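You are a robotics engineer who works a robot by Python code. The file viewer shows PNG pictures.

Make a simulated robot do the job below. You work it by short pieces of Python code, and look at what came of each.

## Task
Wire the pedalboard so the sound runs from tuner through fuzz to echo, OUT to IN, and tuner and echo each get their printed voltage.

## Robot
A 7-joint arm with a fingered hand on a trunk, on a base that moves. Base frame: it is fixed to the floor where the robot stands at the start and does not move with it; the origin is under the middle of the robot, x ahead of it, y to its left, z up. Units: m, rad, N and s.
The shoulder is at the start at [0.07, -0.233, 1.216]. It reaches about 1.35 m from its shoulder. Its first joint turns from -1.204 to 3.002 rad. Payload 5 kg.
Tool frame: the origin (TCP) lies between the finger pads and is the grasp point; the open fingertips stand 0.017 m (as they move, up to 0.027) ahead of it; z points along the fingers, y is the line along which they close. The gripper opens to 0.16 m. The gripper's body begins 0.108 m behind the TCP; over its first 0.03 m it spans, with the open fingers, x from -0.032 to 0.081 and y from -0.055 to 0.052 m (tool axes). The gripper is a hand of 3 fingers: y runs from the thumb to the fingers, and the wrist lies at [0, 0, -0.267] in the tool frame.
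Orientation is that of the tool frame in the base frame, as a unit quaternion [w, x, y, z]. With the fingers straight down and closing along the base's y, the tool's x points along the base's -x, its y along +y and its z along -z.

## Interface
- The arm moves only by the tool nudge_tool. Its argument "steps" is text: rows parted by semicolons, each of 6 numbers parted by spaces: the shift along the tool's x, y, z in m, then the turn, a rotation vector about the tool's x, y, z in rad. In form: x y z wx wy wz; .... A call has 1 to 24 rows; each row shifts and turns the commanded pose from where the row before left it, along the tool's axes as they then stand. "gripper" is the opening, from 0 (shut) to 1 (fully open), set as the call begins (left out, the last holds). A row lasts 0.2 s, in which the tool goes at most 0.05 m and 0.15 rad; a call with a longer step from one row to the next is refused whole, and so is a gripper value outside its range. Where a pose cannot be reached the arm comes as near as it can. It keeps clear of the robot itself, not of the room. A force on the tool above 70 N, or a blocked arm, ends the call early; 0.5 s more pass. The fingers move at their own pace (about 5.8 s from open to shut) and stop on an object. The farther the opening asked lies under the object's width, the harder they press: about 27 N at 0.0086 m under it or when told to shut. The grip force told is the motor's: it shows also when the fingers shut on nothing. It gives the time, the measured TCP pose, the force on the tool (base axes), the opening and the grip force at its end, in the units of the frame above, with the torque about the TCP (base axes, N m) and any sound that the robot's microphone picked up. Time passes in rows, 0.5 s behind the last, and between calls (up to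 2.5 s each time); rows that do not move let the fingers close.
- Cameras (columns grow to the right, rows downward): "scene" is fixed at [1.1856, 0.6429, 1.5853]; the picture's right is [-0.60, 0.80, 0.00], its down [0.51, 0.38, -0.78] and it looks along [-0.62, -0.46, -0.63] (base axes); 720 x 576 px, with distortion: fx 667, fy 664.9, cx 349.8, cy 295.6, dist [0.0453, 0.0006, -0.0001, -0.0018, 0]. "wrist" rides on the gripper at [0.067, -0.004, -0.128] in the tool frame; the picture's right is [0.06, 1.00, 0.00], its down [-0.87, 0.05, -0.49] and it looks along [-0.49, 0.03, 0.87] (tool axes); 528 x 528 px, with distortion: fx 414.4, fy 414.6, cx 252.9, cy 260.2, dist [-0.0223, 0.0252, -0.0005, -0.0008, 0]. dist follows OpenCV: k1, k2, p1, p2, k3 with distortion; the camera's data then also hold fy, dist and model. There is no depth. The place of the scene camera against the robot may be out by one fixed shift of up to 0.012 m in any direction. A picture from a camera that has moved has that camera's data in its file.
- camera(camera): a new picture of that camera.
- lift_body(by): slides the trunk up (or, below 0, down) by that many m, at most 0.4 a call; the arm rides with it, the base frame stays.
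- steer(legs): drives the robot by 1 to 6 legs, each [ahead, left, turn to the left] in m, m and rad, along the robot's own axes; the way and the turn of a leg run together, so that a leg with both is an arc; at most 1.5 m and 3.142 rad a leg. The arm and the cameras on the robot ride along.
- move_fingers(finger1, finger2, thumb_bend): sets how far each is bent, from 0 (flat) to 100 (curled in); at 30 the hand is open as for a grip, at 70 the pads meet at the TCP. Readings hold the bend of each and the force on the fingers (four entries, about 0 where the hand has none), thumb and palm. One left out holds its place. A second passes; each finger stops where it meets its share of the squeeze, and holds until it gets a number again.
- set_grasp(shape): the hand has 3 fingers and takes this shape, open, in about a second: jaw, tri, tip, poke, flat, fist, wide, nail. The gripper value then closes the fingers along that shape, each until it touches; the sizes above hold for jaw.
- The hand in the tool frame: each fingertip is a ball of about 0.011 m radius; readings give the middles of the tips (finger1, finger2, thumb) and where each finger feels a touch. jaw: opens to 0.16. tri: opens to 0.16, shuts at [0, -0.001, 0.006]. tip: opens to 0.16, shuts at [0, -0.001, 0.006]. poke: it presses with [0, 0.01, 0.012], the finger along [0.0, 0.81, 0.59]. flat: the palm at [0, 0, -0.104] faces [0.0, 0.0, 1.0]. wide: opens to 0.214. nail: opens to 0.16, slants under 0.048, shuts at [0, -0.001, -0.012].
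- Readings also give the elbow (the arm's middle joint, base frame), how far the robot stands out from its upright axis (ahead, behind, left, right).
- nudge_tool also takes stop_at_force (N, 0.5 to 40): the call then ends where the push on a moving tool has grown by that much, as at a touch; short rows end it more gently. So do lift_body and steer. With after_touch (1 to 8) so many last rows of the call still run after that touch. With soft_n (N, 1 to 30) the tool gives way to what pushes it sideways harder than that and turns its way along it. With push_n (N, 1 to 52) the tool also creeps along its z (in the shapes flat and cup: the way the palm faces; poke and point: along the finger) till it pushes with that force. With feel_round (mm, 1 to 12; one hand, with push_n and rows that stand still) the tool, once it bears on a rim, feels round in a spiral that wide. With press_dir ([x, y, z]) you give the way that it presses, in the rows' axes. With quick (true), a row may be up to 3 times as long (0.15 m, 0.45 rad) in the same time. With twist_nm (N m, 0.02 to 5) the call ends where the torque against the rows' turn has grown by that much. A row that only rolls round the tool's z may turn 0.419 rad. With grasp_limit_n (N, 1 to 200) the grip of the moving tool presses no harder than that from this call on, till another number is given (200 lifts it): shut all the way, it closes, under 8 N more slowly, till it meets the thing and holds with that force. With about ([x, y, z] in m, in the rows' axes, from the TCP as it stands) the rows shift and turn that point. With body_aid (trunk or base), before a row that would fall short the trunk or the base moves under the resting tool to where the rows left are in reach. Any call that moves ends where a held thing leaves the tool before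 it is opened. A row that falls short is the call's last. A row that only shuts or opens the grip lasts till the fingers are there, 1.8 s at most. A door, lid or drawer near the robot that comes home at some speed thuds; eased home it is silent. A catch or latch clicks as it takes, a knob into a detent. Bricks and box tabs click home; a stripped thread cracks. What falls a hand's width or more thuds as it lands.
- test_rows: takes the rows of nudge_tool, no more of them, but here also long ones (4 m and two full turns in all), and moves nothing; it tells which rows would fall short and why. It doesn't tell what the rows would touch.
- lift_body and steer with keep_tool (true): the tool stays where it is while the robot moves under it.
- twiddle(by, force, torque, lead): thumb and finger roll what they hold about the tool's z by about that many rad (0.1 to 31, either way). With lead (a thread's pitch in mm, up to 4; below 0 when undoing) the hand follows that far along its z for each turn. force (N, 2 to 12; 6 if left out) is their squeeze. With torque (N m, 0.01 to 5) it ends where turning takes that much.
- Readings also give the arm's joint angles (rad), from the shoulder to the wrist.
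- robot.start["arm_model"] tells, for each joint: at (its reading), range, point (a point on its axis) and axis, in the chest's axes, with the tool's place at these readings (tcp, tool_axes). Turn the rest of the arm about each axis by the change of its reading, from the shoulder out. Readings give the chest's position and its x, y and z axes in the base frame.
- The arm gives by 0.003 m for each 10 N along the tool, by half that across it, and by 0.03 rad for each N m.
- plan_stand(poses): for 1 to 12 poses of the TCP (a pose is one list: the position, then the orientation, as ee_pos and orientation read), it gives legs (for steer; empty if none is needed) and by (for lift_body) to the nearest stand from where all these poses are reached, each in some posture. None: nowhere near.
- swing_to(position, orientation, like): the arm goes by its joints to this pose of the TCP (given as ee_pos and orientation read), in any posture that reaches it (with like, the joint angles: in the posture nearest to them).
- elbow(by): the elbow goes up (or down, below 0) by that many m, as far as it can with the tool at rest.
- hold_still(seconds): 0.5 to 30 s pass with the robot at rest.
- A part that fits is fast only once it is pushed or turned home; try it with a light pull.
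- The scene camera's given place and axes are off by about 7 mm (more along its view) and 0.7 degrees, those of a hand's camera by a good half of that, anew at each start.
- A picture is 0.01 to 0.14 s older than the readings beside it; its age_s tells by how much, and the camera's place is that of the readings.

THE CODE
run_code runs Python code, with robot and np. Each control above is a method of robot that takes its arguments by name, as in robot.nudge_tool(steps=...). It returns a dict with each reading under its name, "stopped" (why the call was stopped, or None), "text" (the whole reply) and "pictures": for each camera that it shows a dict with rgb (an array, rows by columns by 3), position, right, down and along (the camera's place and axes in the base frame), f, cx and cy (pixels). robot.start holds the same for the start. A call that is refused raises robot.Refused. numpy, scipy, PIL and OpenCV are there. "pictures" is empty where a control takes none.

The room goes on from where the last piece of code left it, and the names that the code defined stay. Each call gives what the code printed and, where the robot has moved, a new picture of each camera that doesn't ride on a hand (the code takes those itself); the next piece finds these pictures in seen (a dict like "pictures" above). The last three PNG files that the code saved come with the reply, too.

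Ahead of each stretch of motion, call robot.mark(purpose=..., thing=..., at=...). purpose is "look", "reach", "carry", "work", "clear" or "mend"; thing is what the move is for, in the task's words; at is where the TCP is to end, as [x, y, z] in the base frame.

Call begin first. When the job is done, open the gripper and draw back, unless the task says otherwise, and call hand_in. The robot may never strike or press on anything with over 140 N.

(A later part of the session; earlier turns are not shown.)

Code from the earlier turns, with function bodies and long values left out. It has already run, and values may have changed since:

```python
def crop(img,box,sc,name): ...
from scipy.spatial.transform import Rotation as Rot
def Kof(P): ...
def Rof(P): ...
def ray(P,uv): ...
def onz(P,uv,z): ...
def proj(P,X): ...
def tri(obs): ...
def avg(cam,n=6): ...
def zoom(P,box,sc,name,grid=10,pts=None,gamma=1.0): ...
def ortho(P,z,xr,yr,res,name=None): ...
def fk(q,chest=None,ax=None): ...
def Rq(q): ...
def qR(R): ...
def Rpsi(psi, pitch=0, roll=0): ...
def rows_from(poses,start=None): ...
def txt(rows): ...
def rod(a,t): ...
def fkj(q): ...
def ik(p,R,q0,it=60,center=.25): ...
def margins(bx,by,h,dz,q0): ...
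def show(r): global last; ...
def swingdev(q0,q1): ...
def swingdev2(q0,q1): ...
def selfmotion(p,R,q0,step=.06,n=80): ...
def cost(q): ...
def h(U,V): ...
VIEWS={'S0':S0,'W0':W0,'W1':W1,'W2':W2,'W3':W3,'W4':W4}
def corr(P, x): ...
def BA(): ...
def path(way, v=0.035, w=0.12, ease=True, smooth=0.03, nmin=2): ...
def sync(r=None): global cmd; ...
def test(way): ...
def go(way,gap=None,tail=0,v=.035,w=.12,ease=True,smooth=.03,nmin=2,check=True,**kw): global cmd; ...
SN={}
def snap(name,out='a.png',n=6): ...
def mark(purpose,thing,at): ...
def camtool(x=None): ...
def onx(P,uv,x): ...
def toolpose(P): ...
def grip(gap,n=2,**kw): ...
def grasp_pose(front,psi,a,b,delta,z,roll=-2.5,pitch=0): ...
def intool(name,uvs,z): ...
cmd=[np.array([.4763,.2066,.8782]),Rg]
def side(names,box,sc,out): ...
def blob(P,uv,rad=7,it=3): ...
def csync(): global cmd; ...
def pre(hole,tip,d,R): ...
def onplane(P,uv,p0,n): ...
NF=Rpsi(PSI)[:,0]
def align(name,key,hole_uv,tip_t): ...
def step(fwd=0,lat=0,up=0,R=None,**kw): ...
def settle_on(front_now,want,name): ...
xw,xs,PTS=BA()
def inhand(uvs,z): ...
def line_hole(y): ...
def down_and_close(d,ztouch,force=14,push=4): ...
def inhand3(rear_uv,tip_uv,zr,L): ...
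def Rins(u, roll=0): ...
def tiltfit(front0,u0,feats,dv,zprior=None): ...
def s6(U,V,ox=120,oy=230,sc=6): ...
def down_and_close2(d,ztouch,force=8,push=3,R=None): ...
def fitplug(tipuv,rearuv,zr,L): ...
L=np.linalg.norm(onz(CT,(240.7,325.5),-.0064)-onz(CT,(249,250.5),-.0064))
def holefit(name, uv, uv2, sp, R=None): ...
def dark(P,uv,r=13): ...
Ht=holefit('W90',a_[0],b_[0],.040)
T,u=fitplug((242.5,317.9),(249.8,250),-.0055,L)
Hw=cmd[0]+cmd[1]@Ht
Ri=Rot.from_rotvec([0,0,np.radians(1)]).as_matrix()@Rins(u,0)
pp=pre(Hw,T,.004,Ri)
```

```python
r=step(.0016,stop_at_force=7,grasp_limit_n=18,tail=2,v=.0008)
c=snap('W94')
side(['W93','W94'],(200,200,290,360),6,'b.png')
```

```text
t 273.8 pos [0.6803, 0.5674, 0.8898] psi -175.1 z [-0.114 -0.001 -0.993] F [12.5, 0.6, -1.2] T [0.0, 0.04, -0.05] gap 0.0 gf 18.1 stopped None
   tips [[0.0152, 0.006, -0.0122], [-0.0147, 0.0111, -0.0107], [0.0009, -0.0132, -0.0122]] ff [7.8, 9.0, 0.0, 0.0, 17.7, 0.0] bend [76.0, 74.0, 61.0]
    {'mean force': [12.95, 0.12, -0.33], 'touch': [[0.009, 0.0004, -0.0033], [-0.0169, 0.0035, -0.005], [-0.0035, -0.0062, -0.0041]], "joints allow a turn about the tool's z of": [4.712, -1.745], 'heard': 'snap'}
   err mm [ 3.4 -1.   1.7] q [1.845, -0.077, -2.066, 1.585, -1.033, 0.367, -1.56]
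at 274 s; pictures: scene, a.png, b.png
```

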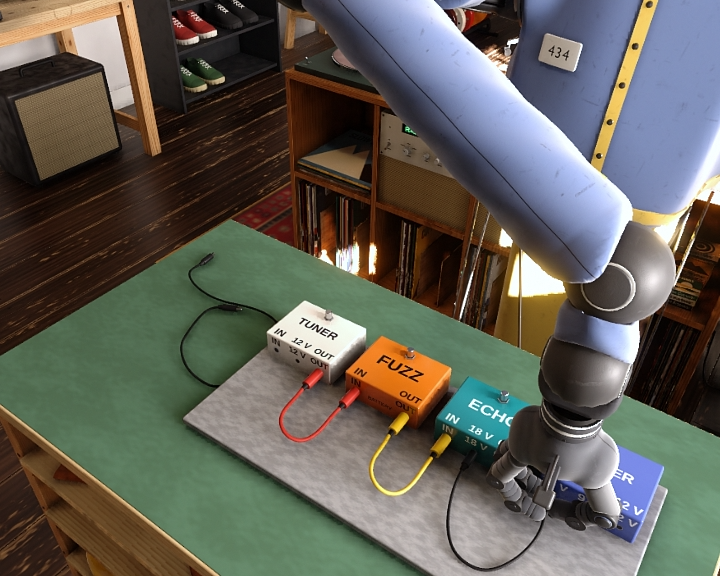

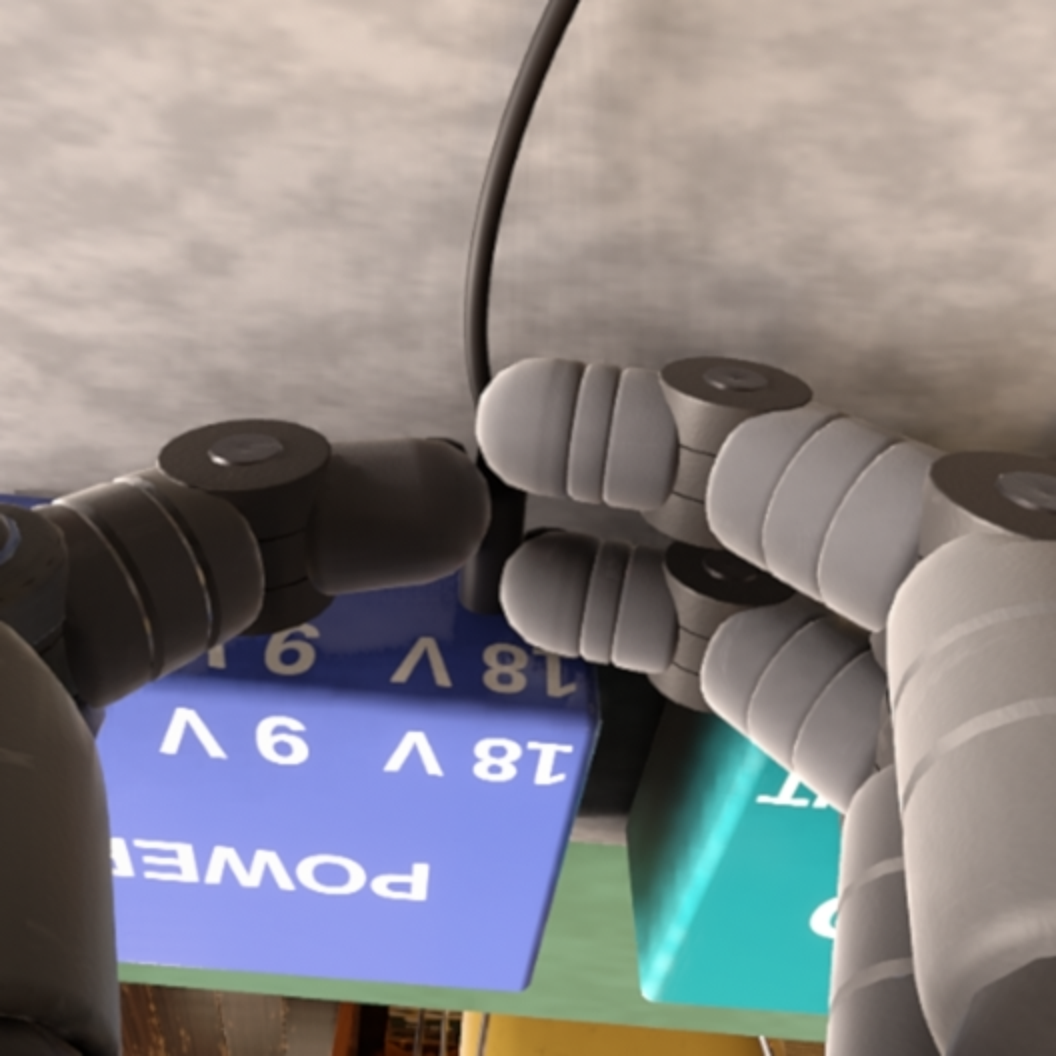

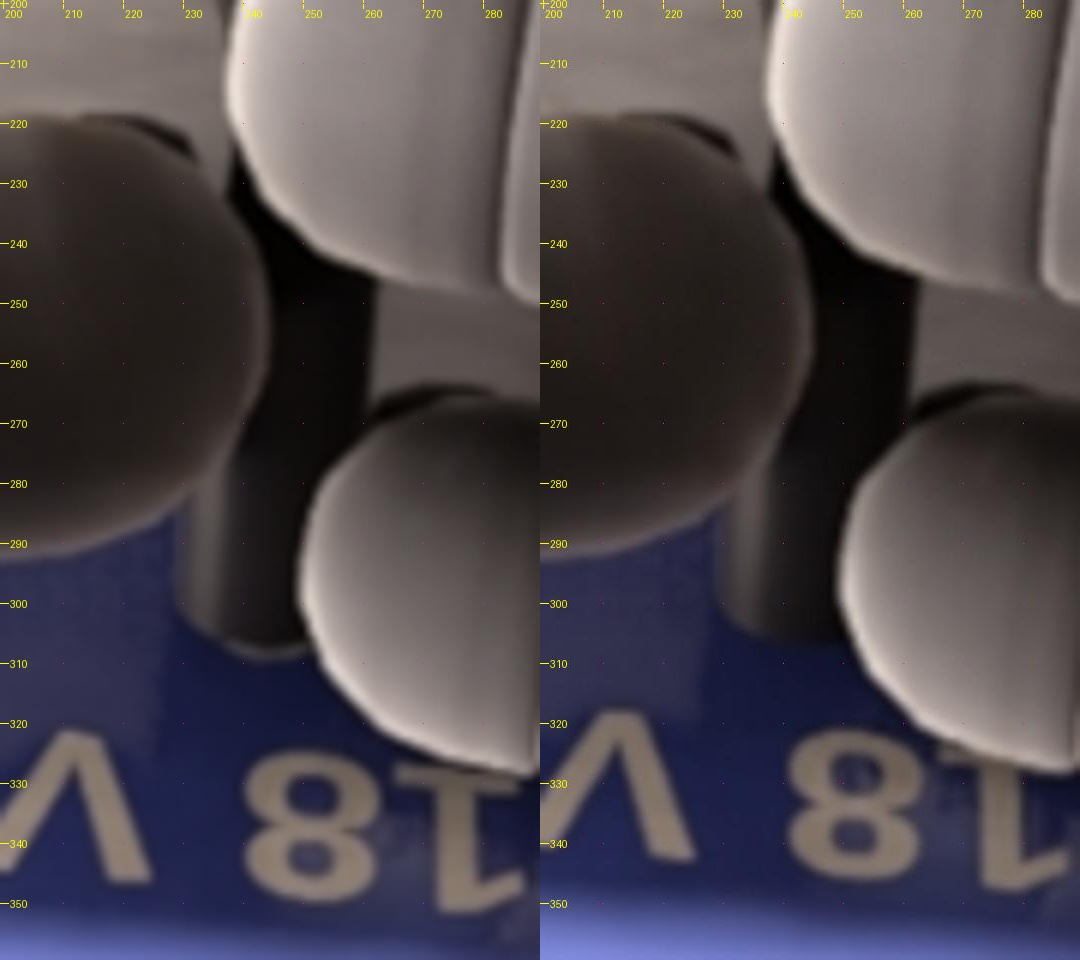

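```python
mark('work','light pull on power plug in power 18 V',cmd[0]+NF*.0056)
r=step(-.0056,tail=3)
c=snap('W95',out=None,n=12)
side(['W94','W95'],(200,230,290,360),6,'a.png')
S=corr(SN['W95'],xs)
ortho(S,.863,(.48,.88),(-.2,.3),.0004,'b.png')
zoom(SN['W95'],(170,240,290,340),10,'c.png',10,gamma=.7)
```

```text
t 275.1 pos [0.6807, 0.5678, 0.8895] psi -174.8 z [-0.12  -0.003 -0.993] F [-3.4, -2.6, 2.9] T [0.03, 0.03, 0.07] gap 0.0 gf 17.8 stopped None
   tips [[0.0152, 0.006, -0.0122], [-0.0147, 0.0111, -0.0107], [0.0009, -0.0132, -0.0122]] ff [3.1, 10.8, 0.0, 0.0, 17.1, 0.0] bend [76.0, 74.0, 61.0]
    {'mean force': [-3.0, -2.53, 2.59], 'touch': [[0.0094, 0.0012, -0.0064], [-0.0162, 0.0038, -0.0031], [-0.0023, -0.0063, -0.0045]], "joints allow a turn about the tool's z of": [4.712, -1.745]}
   err mm [-1.8 -0.8  1.4] q [1.843, -0.08, -2.07, 1.573, -1.033, 0.375, -1.571]
at 275 s; pictures: scene, a.png, b.png, c.png
```

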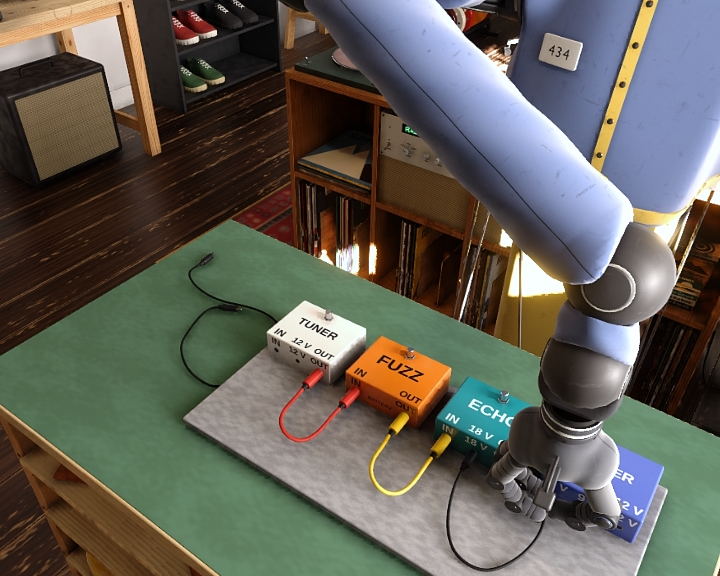

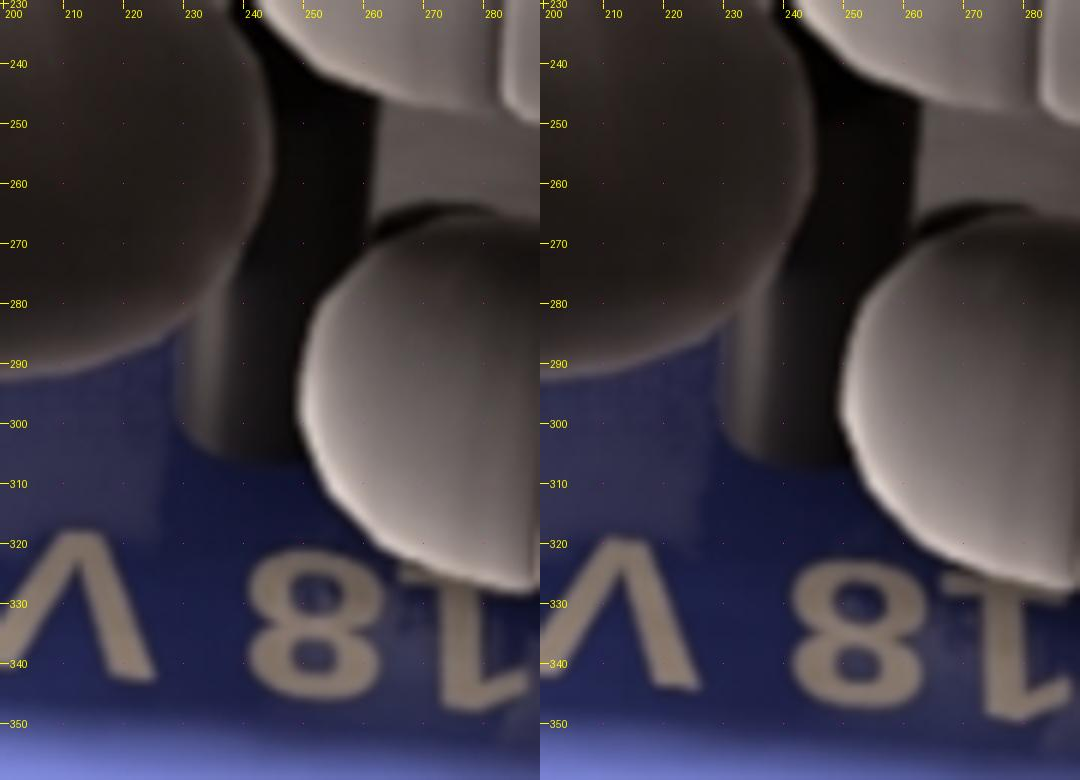

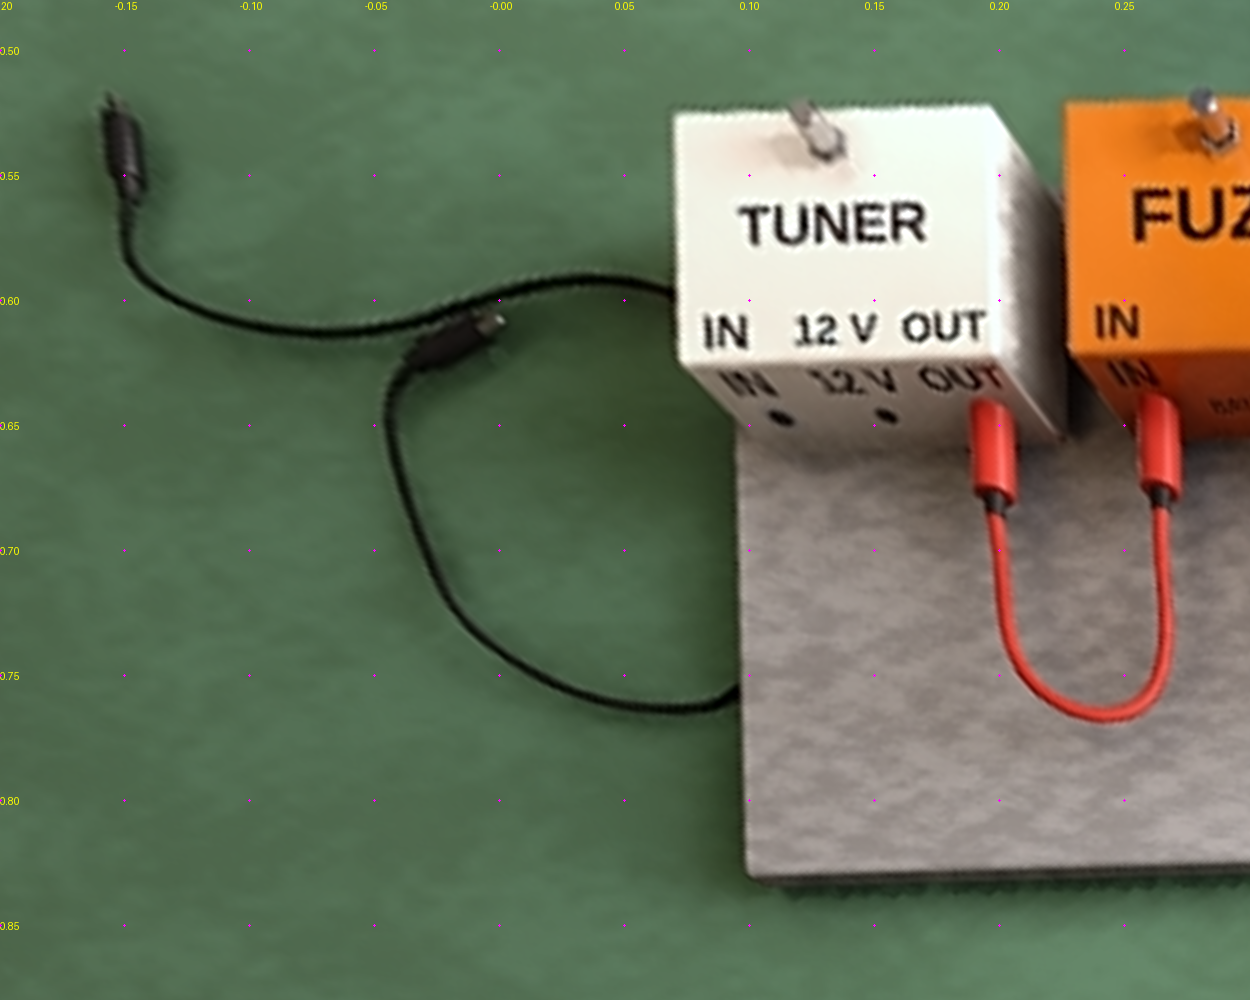

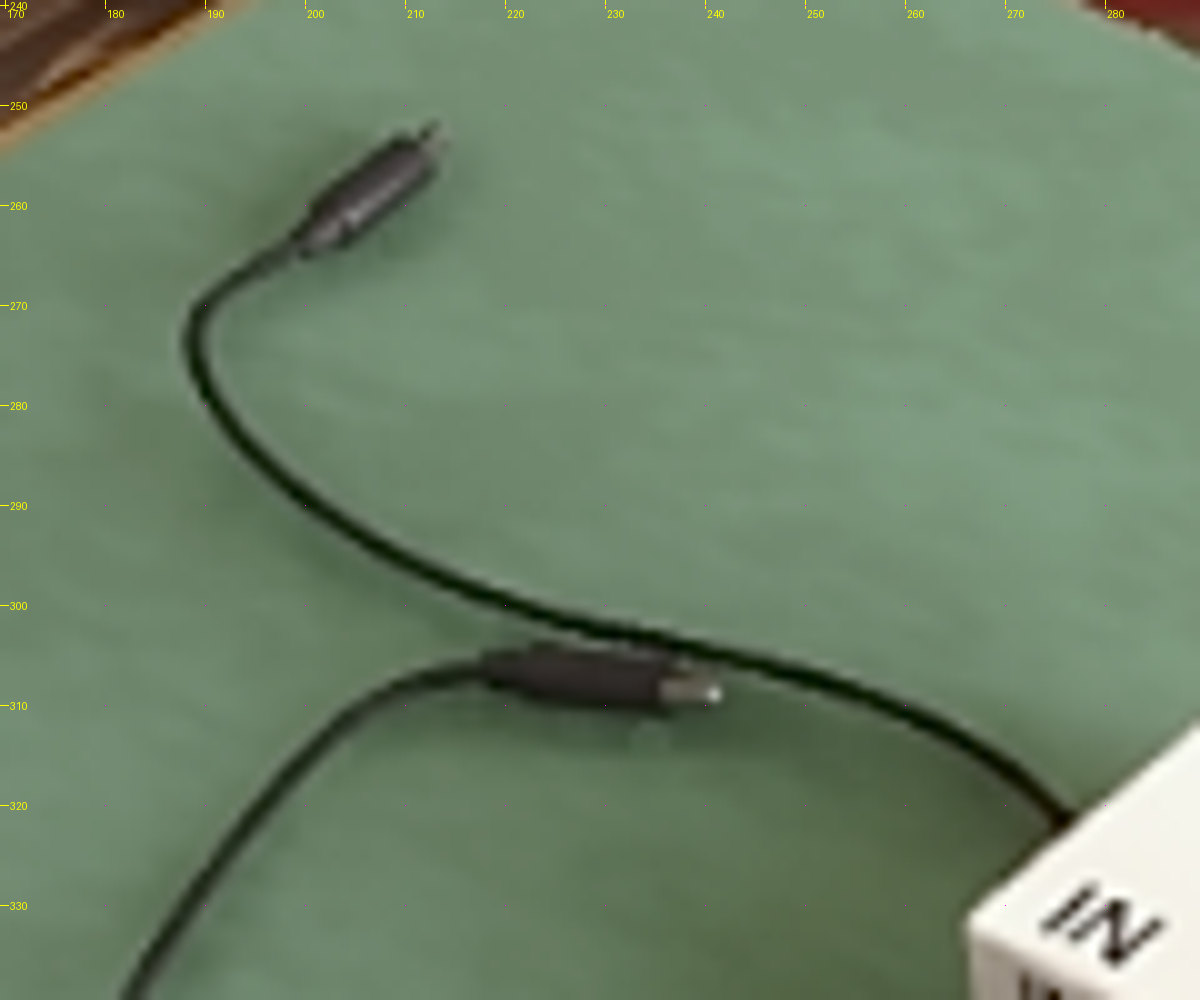

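```python
X=np.array([onz(S,p,.865) for p in [(213.6,252.8),(211.3,254.8),(202,261.7),(199.3,263.9)]]);d=X[0]-X[3];hd=np.degrees(np.arctan2(d[1],d[0]))%360
print(X,hd,np.linalg.norm(np.diff(X,axis=0),axis=1)*1e3)
pg,Rg=grasp_pose(X[1]+[.002,0,0],hd-2,.0225,-.0003,8,.8595,roll=5)
way=[(cmd[0]+[.005,0,.035],cmd[1]),(np.array([.70,.50,.985]),Rpsi(186,2,0)),(np.array([.64,.10,.99]),Rpsi(192,0,2)),(pg+[.01,.03,.075],Rg),(pg+[0,0,.028],Rg)]
t=test(way+[(pg,Rg)]);print(t)
if 'would fall short' not in t:
    mark('clear','power plug in power 18 V',way[0][0])
    grip(.017,n=1,grasp_limit_n=8)
    mark('reach','long power lead plug',pg)
    go(way,v=.042,tail=1,smooth=.015)
    c=snap('W96')
```

```text
[[ 0.5209 -0.1515  0.865 ]
 [ 0.528  -0.1503  0.865 ]
 [ 0.5536 -0.1482  0.865 ]
 [ 0.5613 -0.1471  0.865 ]] 186.23583179803055 [ 7.2118 25.6605  7.7869]
every row is in reach
t 276.7 pos [0.6804, 0.5678, 0.8894] psi -174.9 z [-0.118 -0.001 -0.993] F [-0.1, -0.4, 0.2] T [-0.01, 0.01, 0.03] gap 0.017 gf 0.0 stopped None
   tips [[0.0151, 0.0187, -0.0117], [-0.0157, 0.0189, -0.0124], [-0.0002, -0.0199, -0.0125]] ff [0.0, 0.1, 0.1, 0.0, 0.0, 0.0] bend [71.0, 71.0, 57.0]
    {'mean force': [0.01, -0.52, 0.18], "joints allow a turn about the tool's z of": [4.712, -1.745]}
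t 281.5 pos [0.5506, -0.1477, 0.8926] psi -167.8 z [-0.02   0.078 -0.997] F [-0.3, -0.1, 0.5] T [0.0, -0.02, -0.03] gap 0.0176 gf 0.1 stopped None
   tips [[0.0151, 0.0187, -0.0117], [-0.0157, 0.0189, -0.0124], [-0.0002, -0.0199, -0.0125]] ff [0.0, 0.0, 0.0, 0.0, 0.1, 0.0] bend [71.0, 71.0, 57.0]
    {"joints allow a turn about the tool's z of": [5.585, -0.349]}
   err mm [-1.8  0.7  5.1] q [2.037, 1.335, -2.274, 2.136, -1.255, 0.023, -2.599]
at 282 s; pictures: scene, a.png
```

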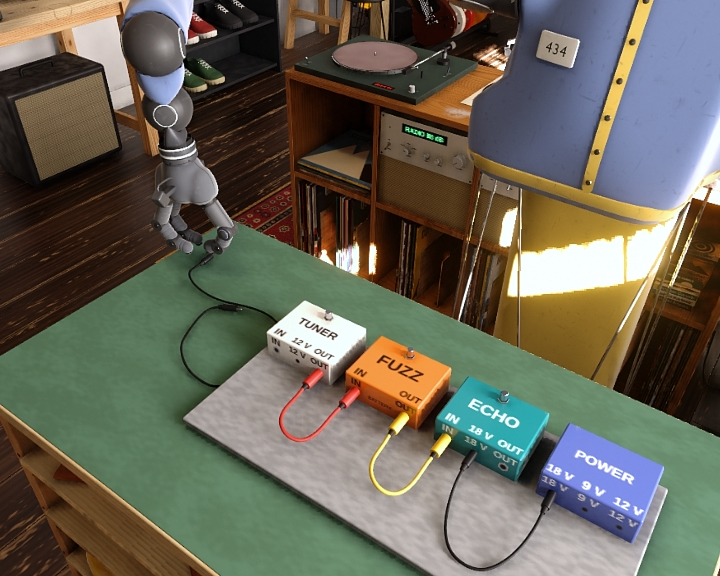

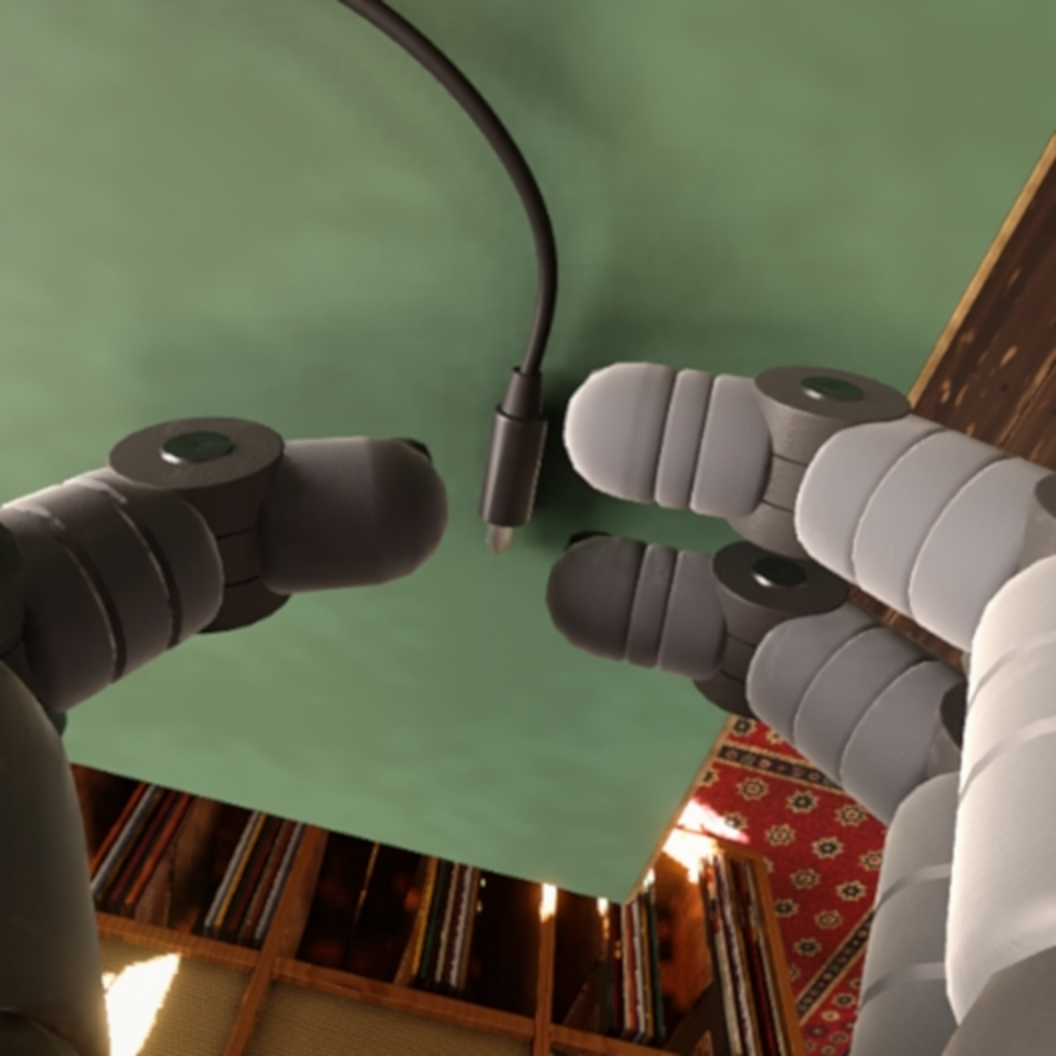

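```python
c=snap('W97',out=None)
side(['W96','W97'],(220,170,300,290),6,'b.png')
X=intool('W96',[h(498,550),h(505,518),h(520,412),h(526,370)],.865)
print(toolpose(VIEWS['W96'])[0],toolpose(VIEWS['W97'])[0],cmd[0])
d=X[0]-X[2];hd=np.degrees(np.arctan2(d[1],d[0]))%360
csync()
pg,Rg=grasp_pose(X[1],hd,.0222,-.0003,7.5,.8595,roll=5)
go([(pg+[0,0,.008],Rg)],v=.012,tail=1)
c=snap('W98')
```

```text
[ 0.5186 -0.1533  0.865 ] [-31.3   0.9  28.1]
[ 0.5269 -0.1527  0.865 ] [-23.1   1.9  28. ]
[ 0.5512 -0.1492  0.865 ] [ 1.4  3.6 27.7]
[ 0.5599 -0.1479  0.865 ] [10.2  4.2 27.6]
heading 187.5 len [ 8.3 24.6  8.8]
[ 0.5496 -0.1482  0.8929] [ 0.5496 -0.1482  0.8929] [ 0.5524 -0.1484  0.8875]
t 283.1 pos [0.5505, -0.1507, 0.8662] psi -165.5 z [-0.02   0.08  -0.997] F [-0.4, 0.0, 0.4] T [0.01, 0.0, 0.0] gap 0.0176 gf 0.1 stopped None
   tips [[0.0151, 0.0187, -0.0117], [-0.0157, 0.0189, -0.0124], [-0.0002, -0.0199, -0.0125]] ff [0.1, 0.0, 0.0, 0.1, 0.0, 0.1] bend [71.0, 71.0, 57.0]
    {"joints allow a turn about the tool's z of": [5.585, -0.349]}
   err mm [ 1.6 -1.1 -1.3] q [1.927, 1.34, -2.201, 2.115, -1.239, -0.01, -2.662]
at 283 s; pictures: scene, b.png, a.png
```

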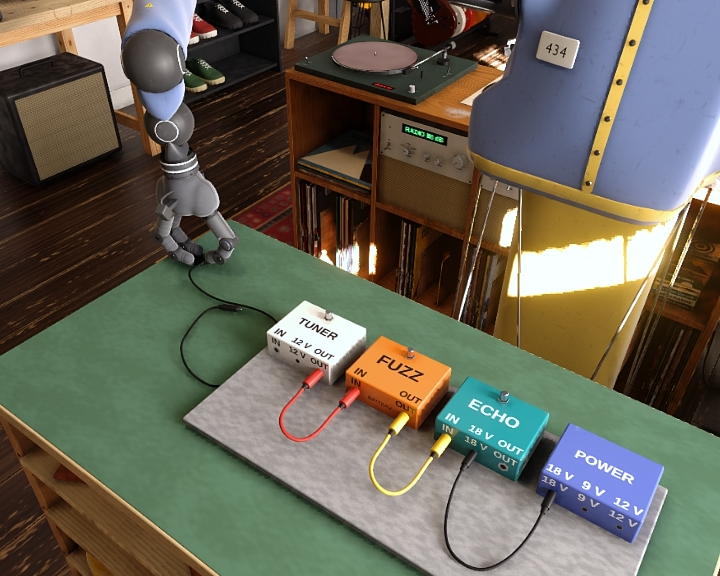

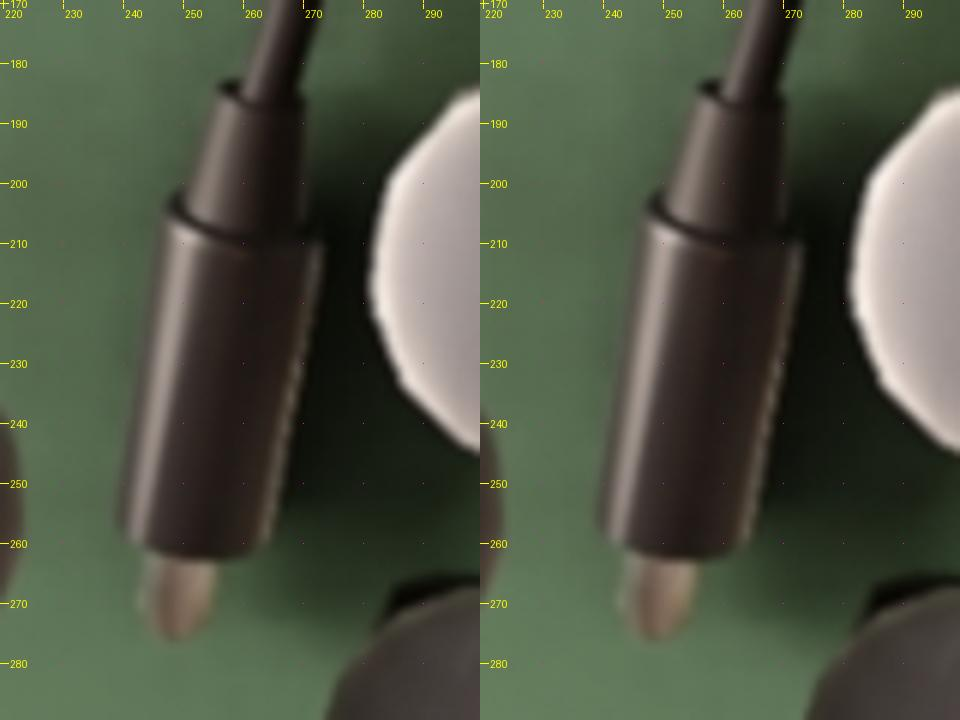

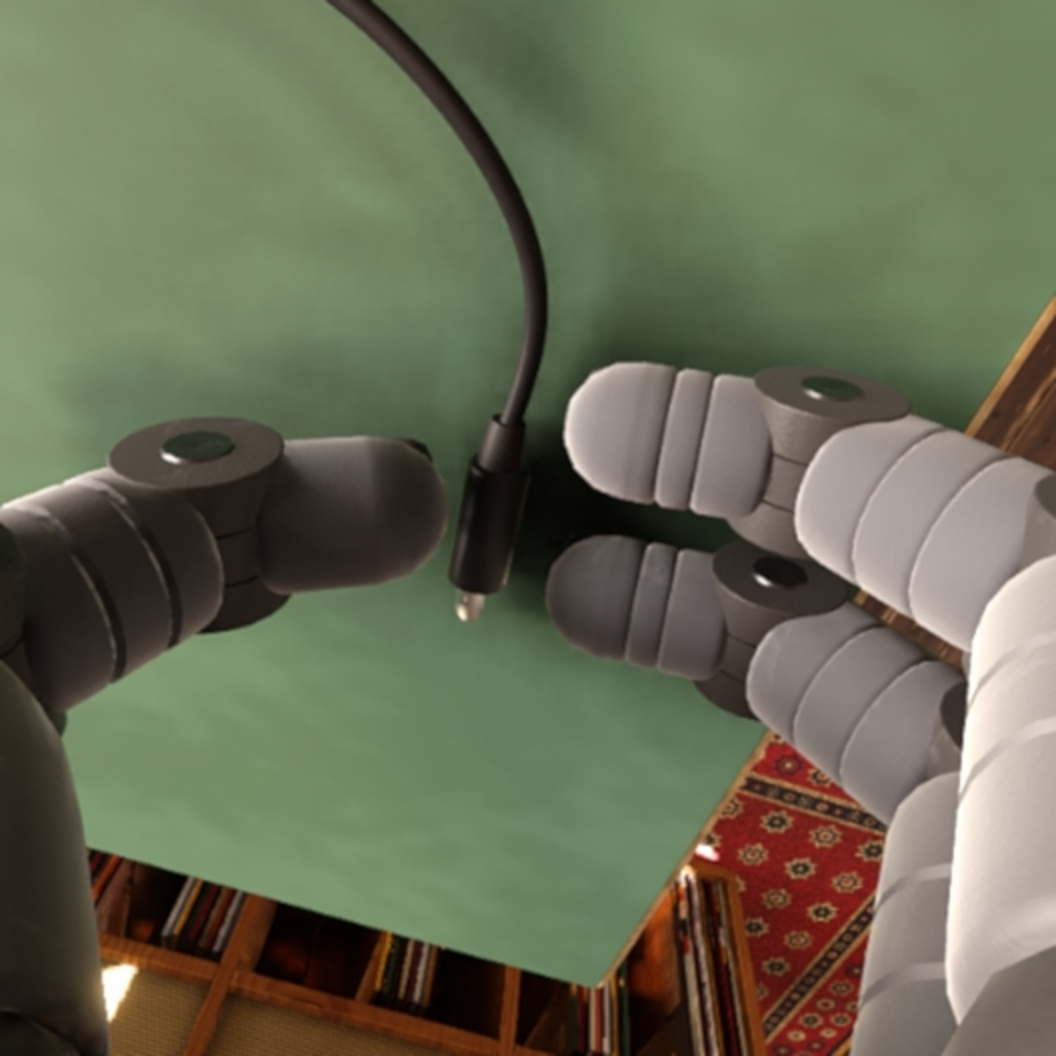

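```python
X=intool('W98',[h(467,618),h(477,583),h(499,463),h(510,419)],.865)
d=settle_on(X[1],[-.0226,-.0033],'W98');print(d)
if np.linalg.norm(d)<.002:
    down_and_close(d,.860,force=8,push=3)
    c=snap('W99')
    zoom(VIEWS['W99'],(190,180,320,350),7,'b.png',10,gamma=0.5)
```

```text
[ 0.5193 -0.1522  0.865 ] [-30.9  -4.7   2.1]
[ 0.5277 -0.1517  0.865 ] [-22.6  -3.1   2. ]
[ 0.5527 -0.1482  0.865 ] [ 2.5 -0.2  1.8]
[ 0.5611 -0.1475  0.865 ] [10.7  1.2  1.7]
heading 186.5 len [ 8.4 25.2  8.4]
[ 0.0001 -0.0002 -0.    ]
t 284.7 pos [0.5496, -0.149, 0.861] psi -165.4 z [-0.018  0.078 -0.997] F [1.1, 0.7, 1.4] T [0.0, -0.02, 0.0] gap 0.0166 gf 0.1 stopped stopped in row 6: the force on the tool changed by as much as was asked; the commanded pose now lies on the row's line, as far along as the tool got
   tips [[0.0151, 0.0187, -0.0117], [-0.0157, 0.0189, -0.0124], [-0.0002, -0.0199, -0.0125]] ff [1.2, 0.7, 0.0, 0.1, 0.0, 0.0] bend [71.0, 71.0, 57.0]
    {'touch': [[0.0153, 0.0198, -0.0006], [-0.0151, 0.0203, -0.0012], None], "joints allow a turn about the tool's z of": [5.585, -0.349], 'stopped in row 6': "the force on the tool changed by as much as was asked; the commanded pose now lies on the row's line, as far along as the tool got"}
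t 286.9 pos [0.5494, -0.1492, 0.8605] psi -165.4 z [-0.018  0.08  -0.997] F [0.1, 0.3, 4.2] T [-0.01, 0.01, 0.02] gap 0.0018 gf 5.1 stopped None
   tips [[0.0145, 0.0065, -0.0106], [-0.0145, 0.0114, -0.0115], [-0.0002, -0.0164, -0.0124]] ff [1.2, 3.8, 0.1, 0.0, 5.4, 0.1] bend [75.0, 74.0, 59.0]
    {'mean force': [0.56, -0.02, 3.11], 'touch': [[0.0115, 0.001, -0.0057], [-0.016, 0.0071, -0.0046], [0.0007, -0.0067, -0.0071]], "joints allow a turn about the tool's z of": [5.585, -0.349]}
at 288 s; pictures: scene, a.png, b.png
```

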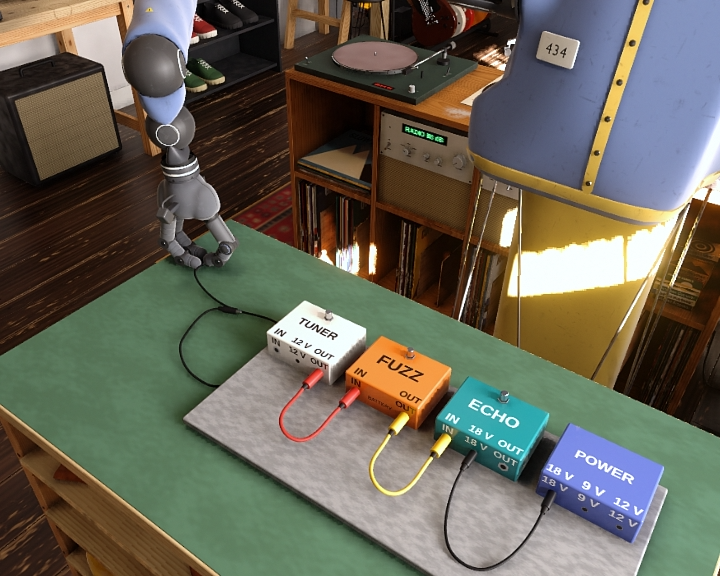

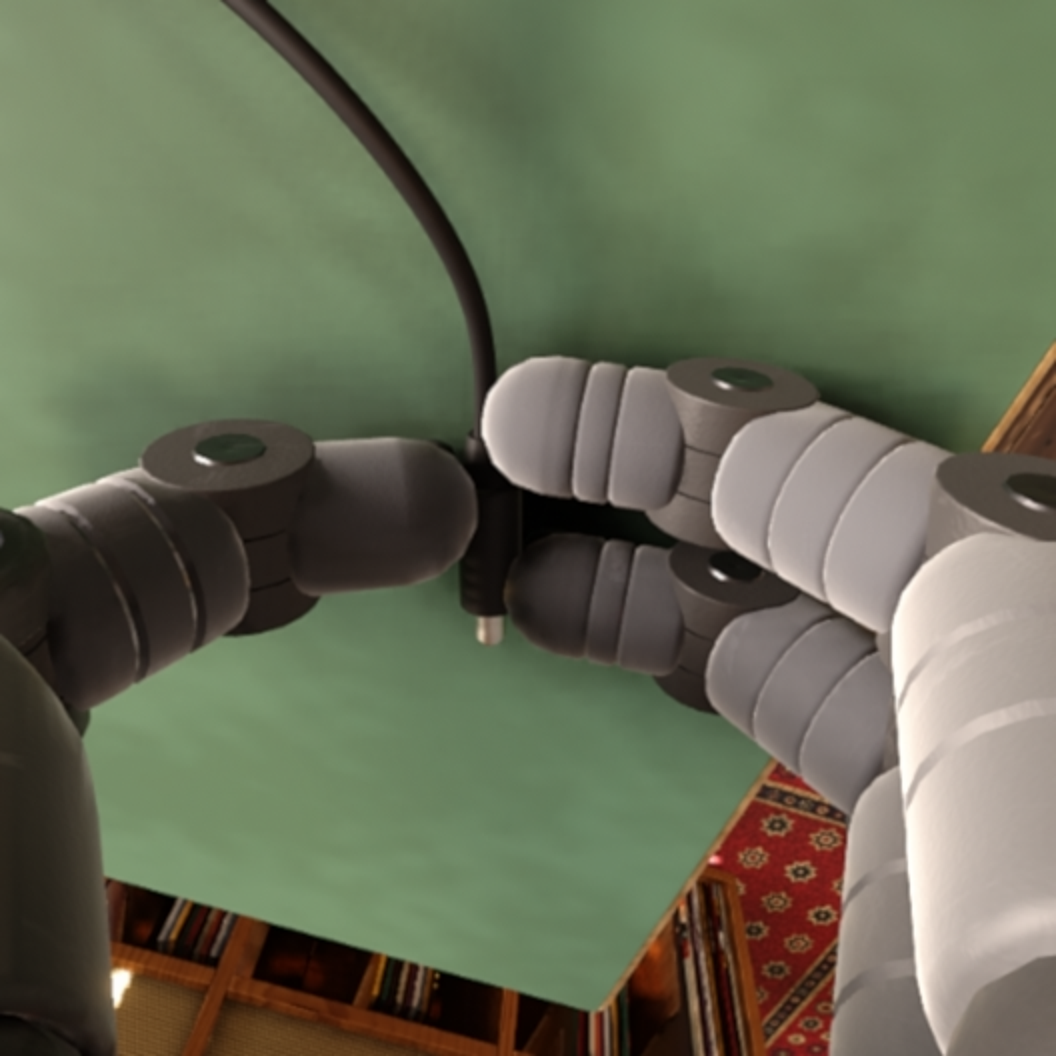

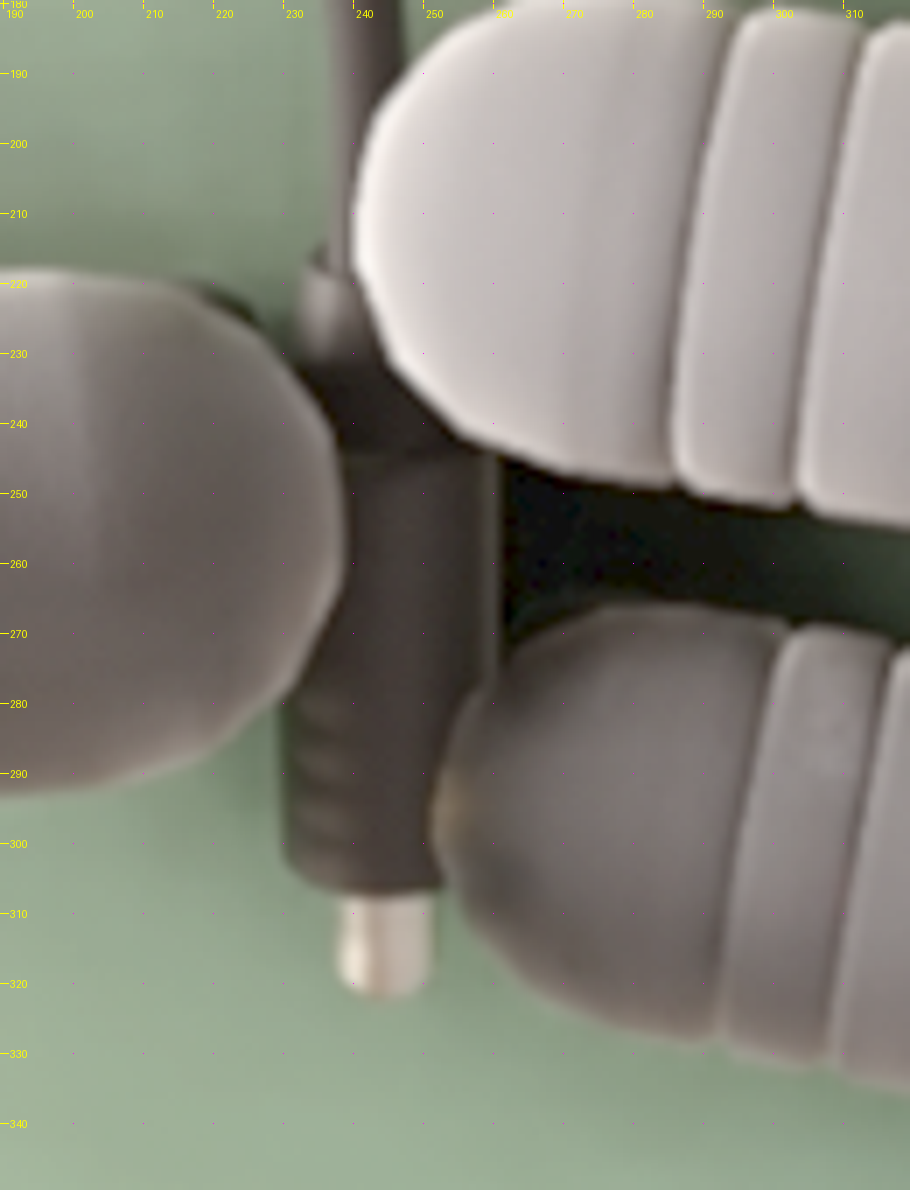

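```python
X99=intool('W99',[(244.3,320.3),(244.5,302.5),(246.3,243)],.865)
mark('carry','long power lead plug to tuner 12 V',[.708,.176,.888])
r=go([(cmd[0]+[0,0,.008],cmd[1]),(cmd[0]+[0,.003,.02],cmd[1])],v=.006,tail=1,ease=False,grasp_limit_n=13)
c=snap('W100')
side(['W99','W100'],(200,190,290,340),6,'b.png')
zoom(SN['W100'],(170,240,290,340),10,'c.png',10,gamma=.7)
```

```text
[ 0.5203 -0.1571  0.865 ] [-30.5  -0.2  -5.1]
[ 0.528  -0.1548  0.865 ] [-22.5  -0.5  -5.1]
[ 0.551  -0.1483  0.865 ] [ 1.4 -1.  -5. ]
heading 196.0 len [ 8.  23.9]
t 289.5 pos [0.5494, -0.147, 0.8792] psi -165.4 z [-0.018  0.08  -0.997] F [0.0, 0.0, -0.7] T [0.01, -0.02, 0.03] gap 0.0 gf 13.1 stopped None
   tips [[0.0145, 0.0065, -0.0106], [-0.0149, 0.0106, -0.0115], [-0.0001, -0.0149, -0.0129]] ff [3.5, 5.2, 0.0, 0.1, 10.5, 0.0] bend [75.0, 74.0, 60.0]
    {'touch': [[0.0086, -0.0003, -0.0035], [-0.0182, 0.0031, -0.0036], [-0.0023, -0.0071, -0.0044]], "joints allow a turn about the tool's z of": [5.585, -0.349]}
   err mm [-0.4 -0.7 -0.7] q [1.936, 1.346, -2.176, 2.129, -1.265, 0.002, -2.649]
at 290 s; pictures: scene, a.png, b.png, c.png
```

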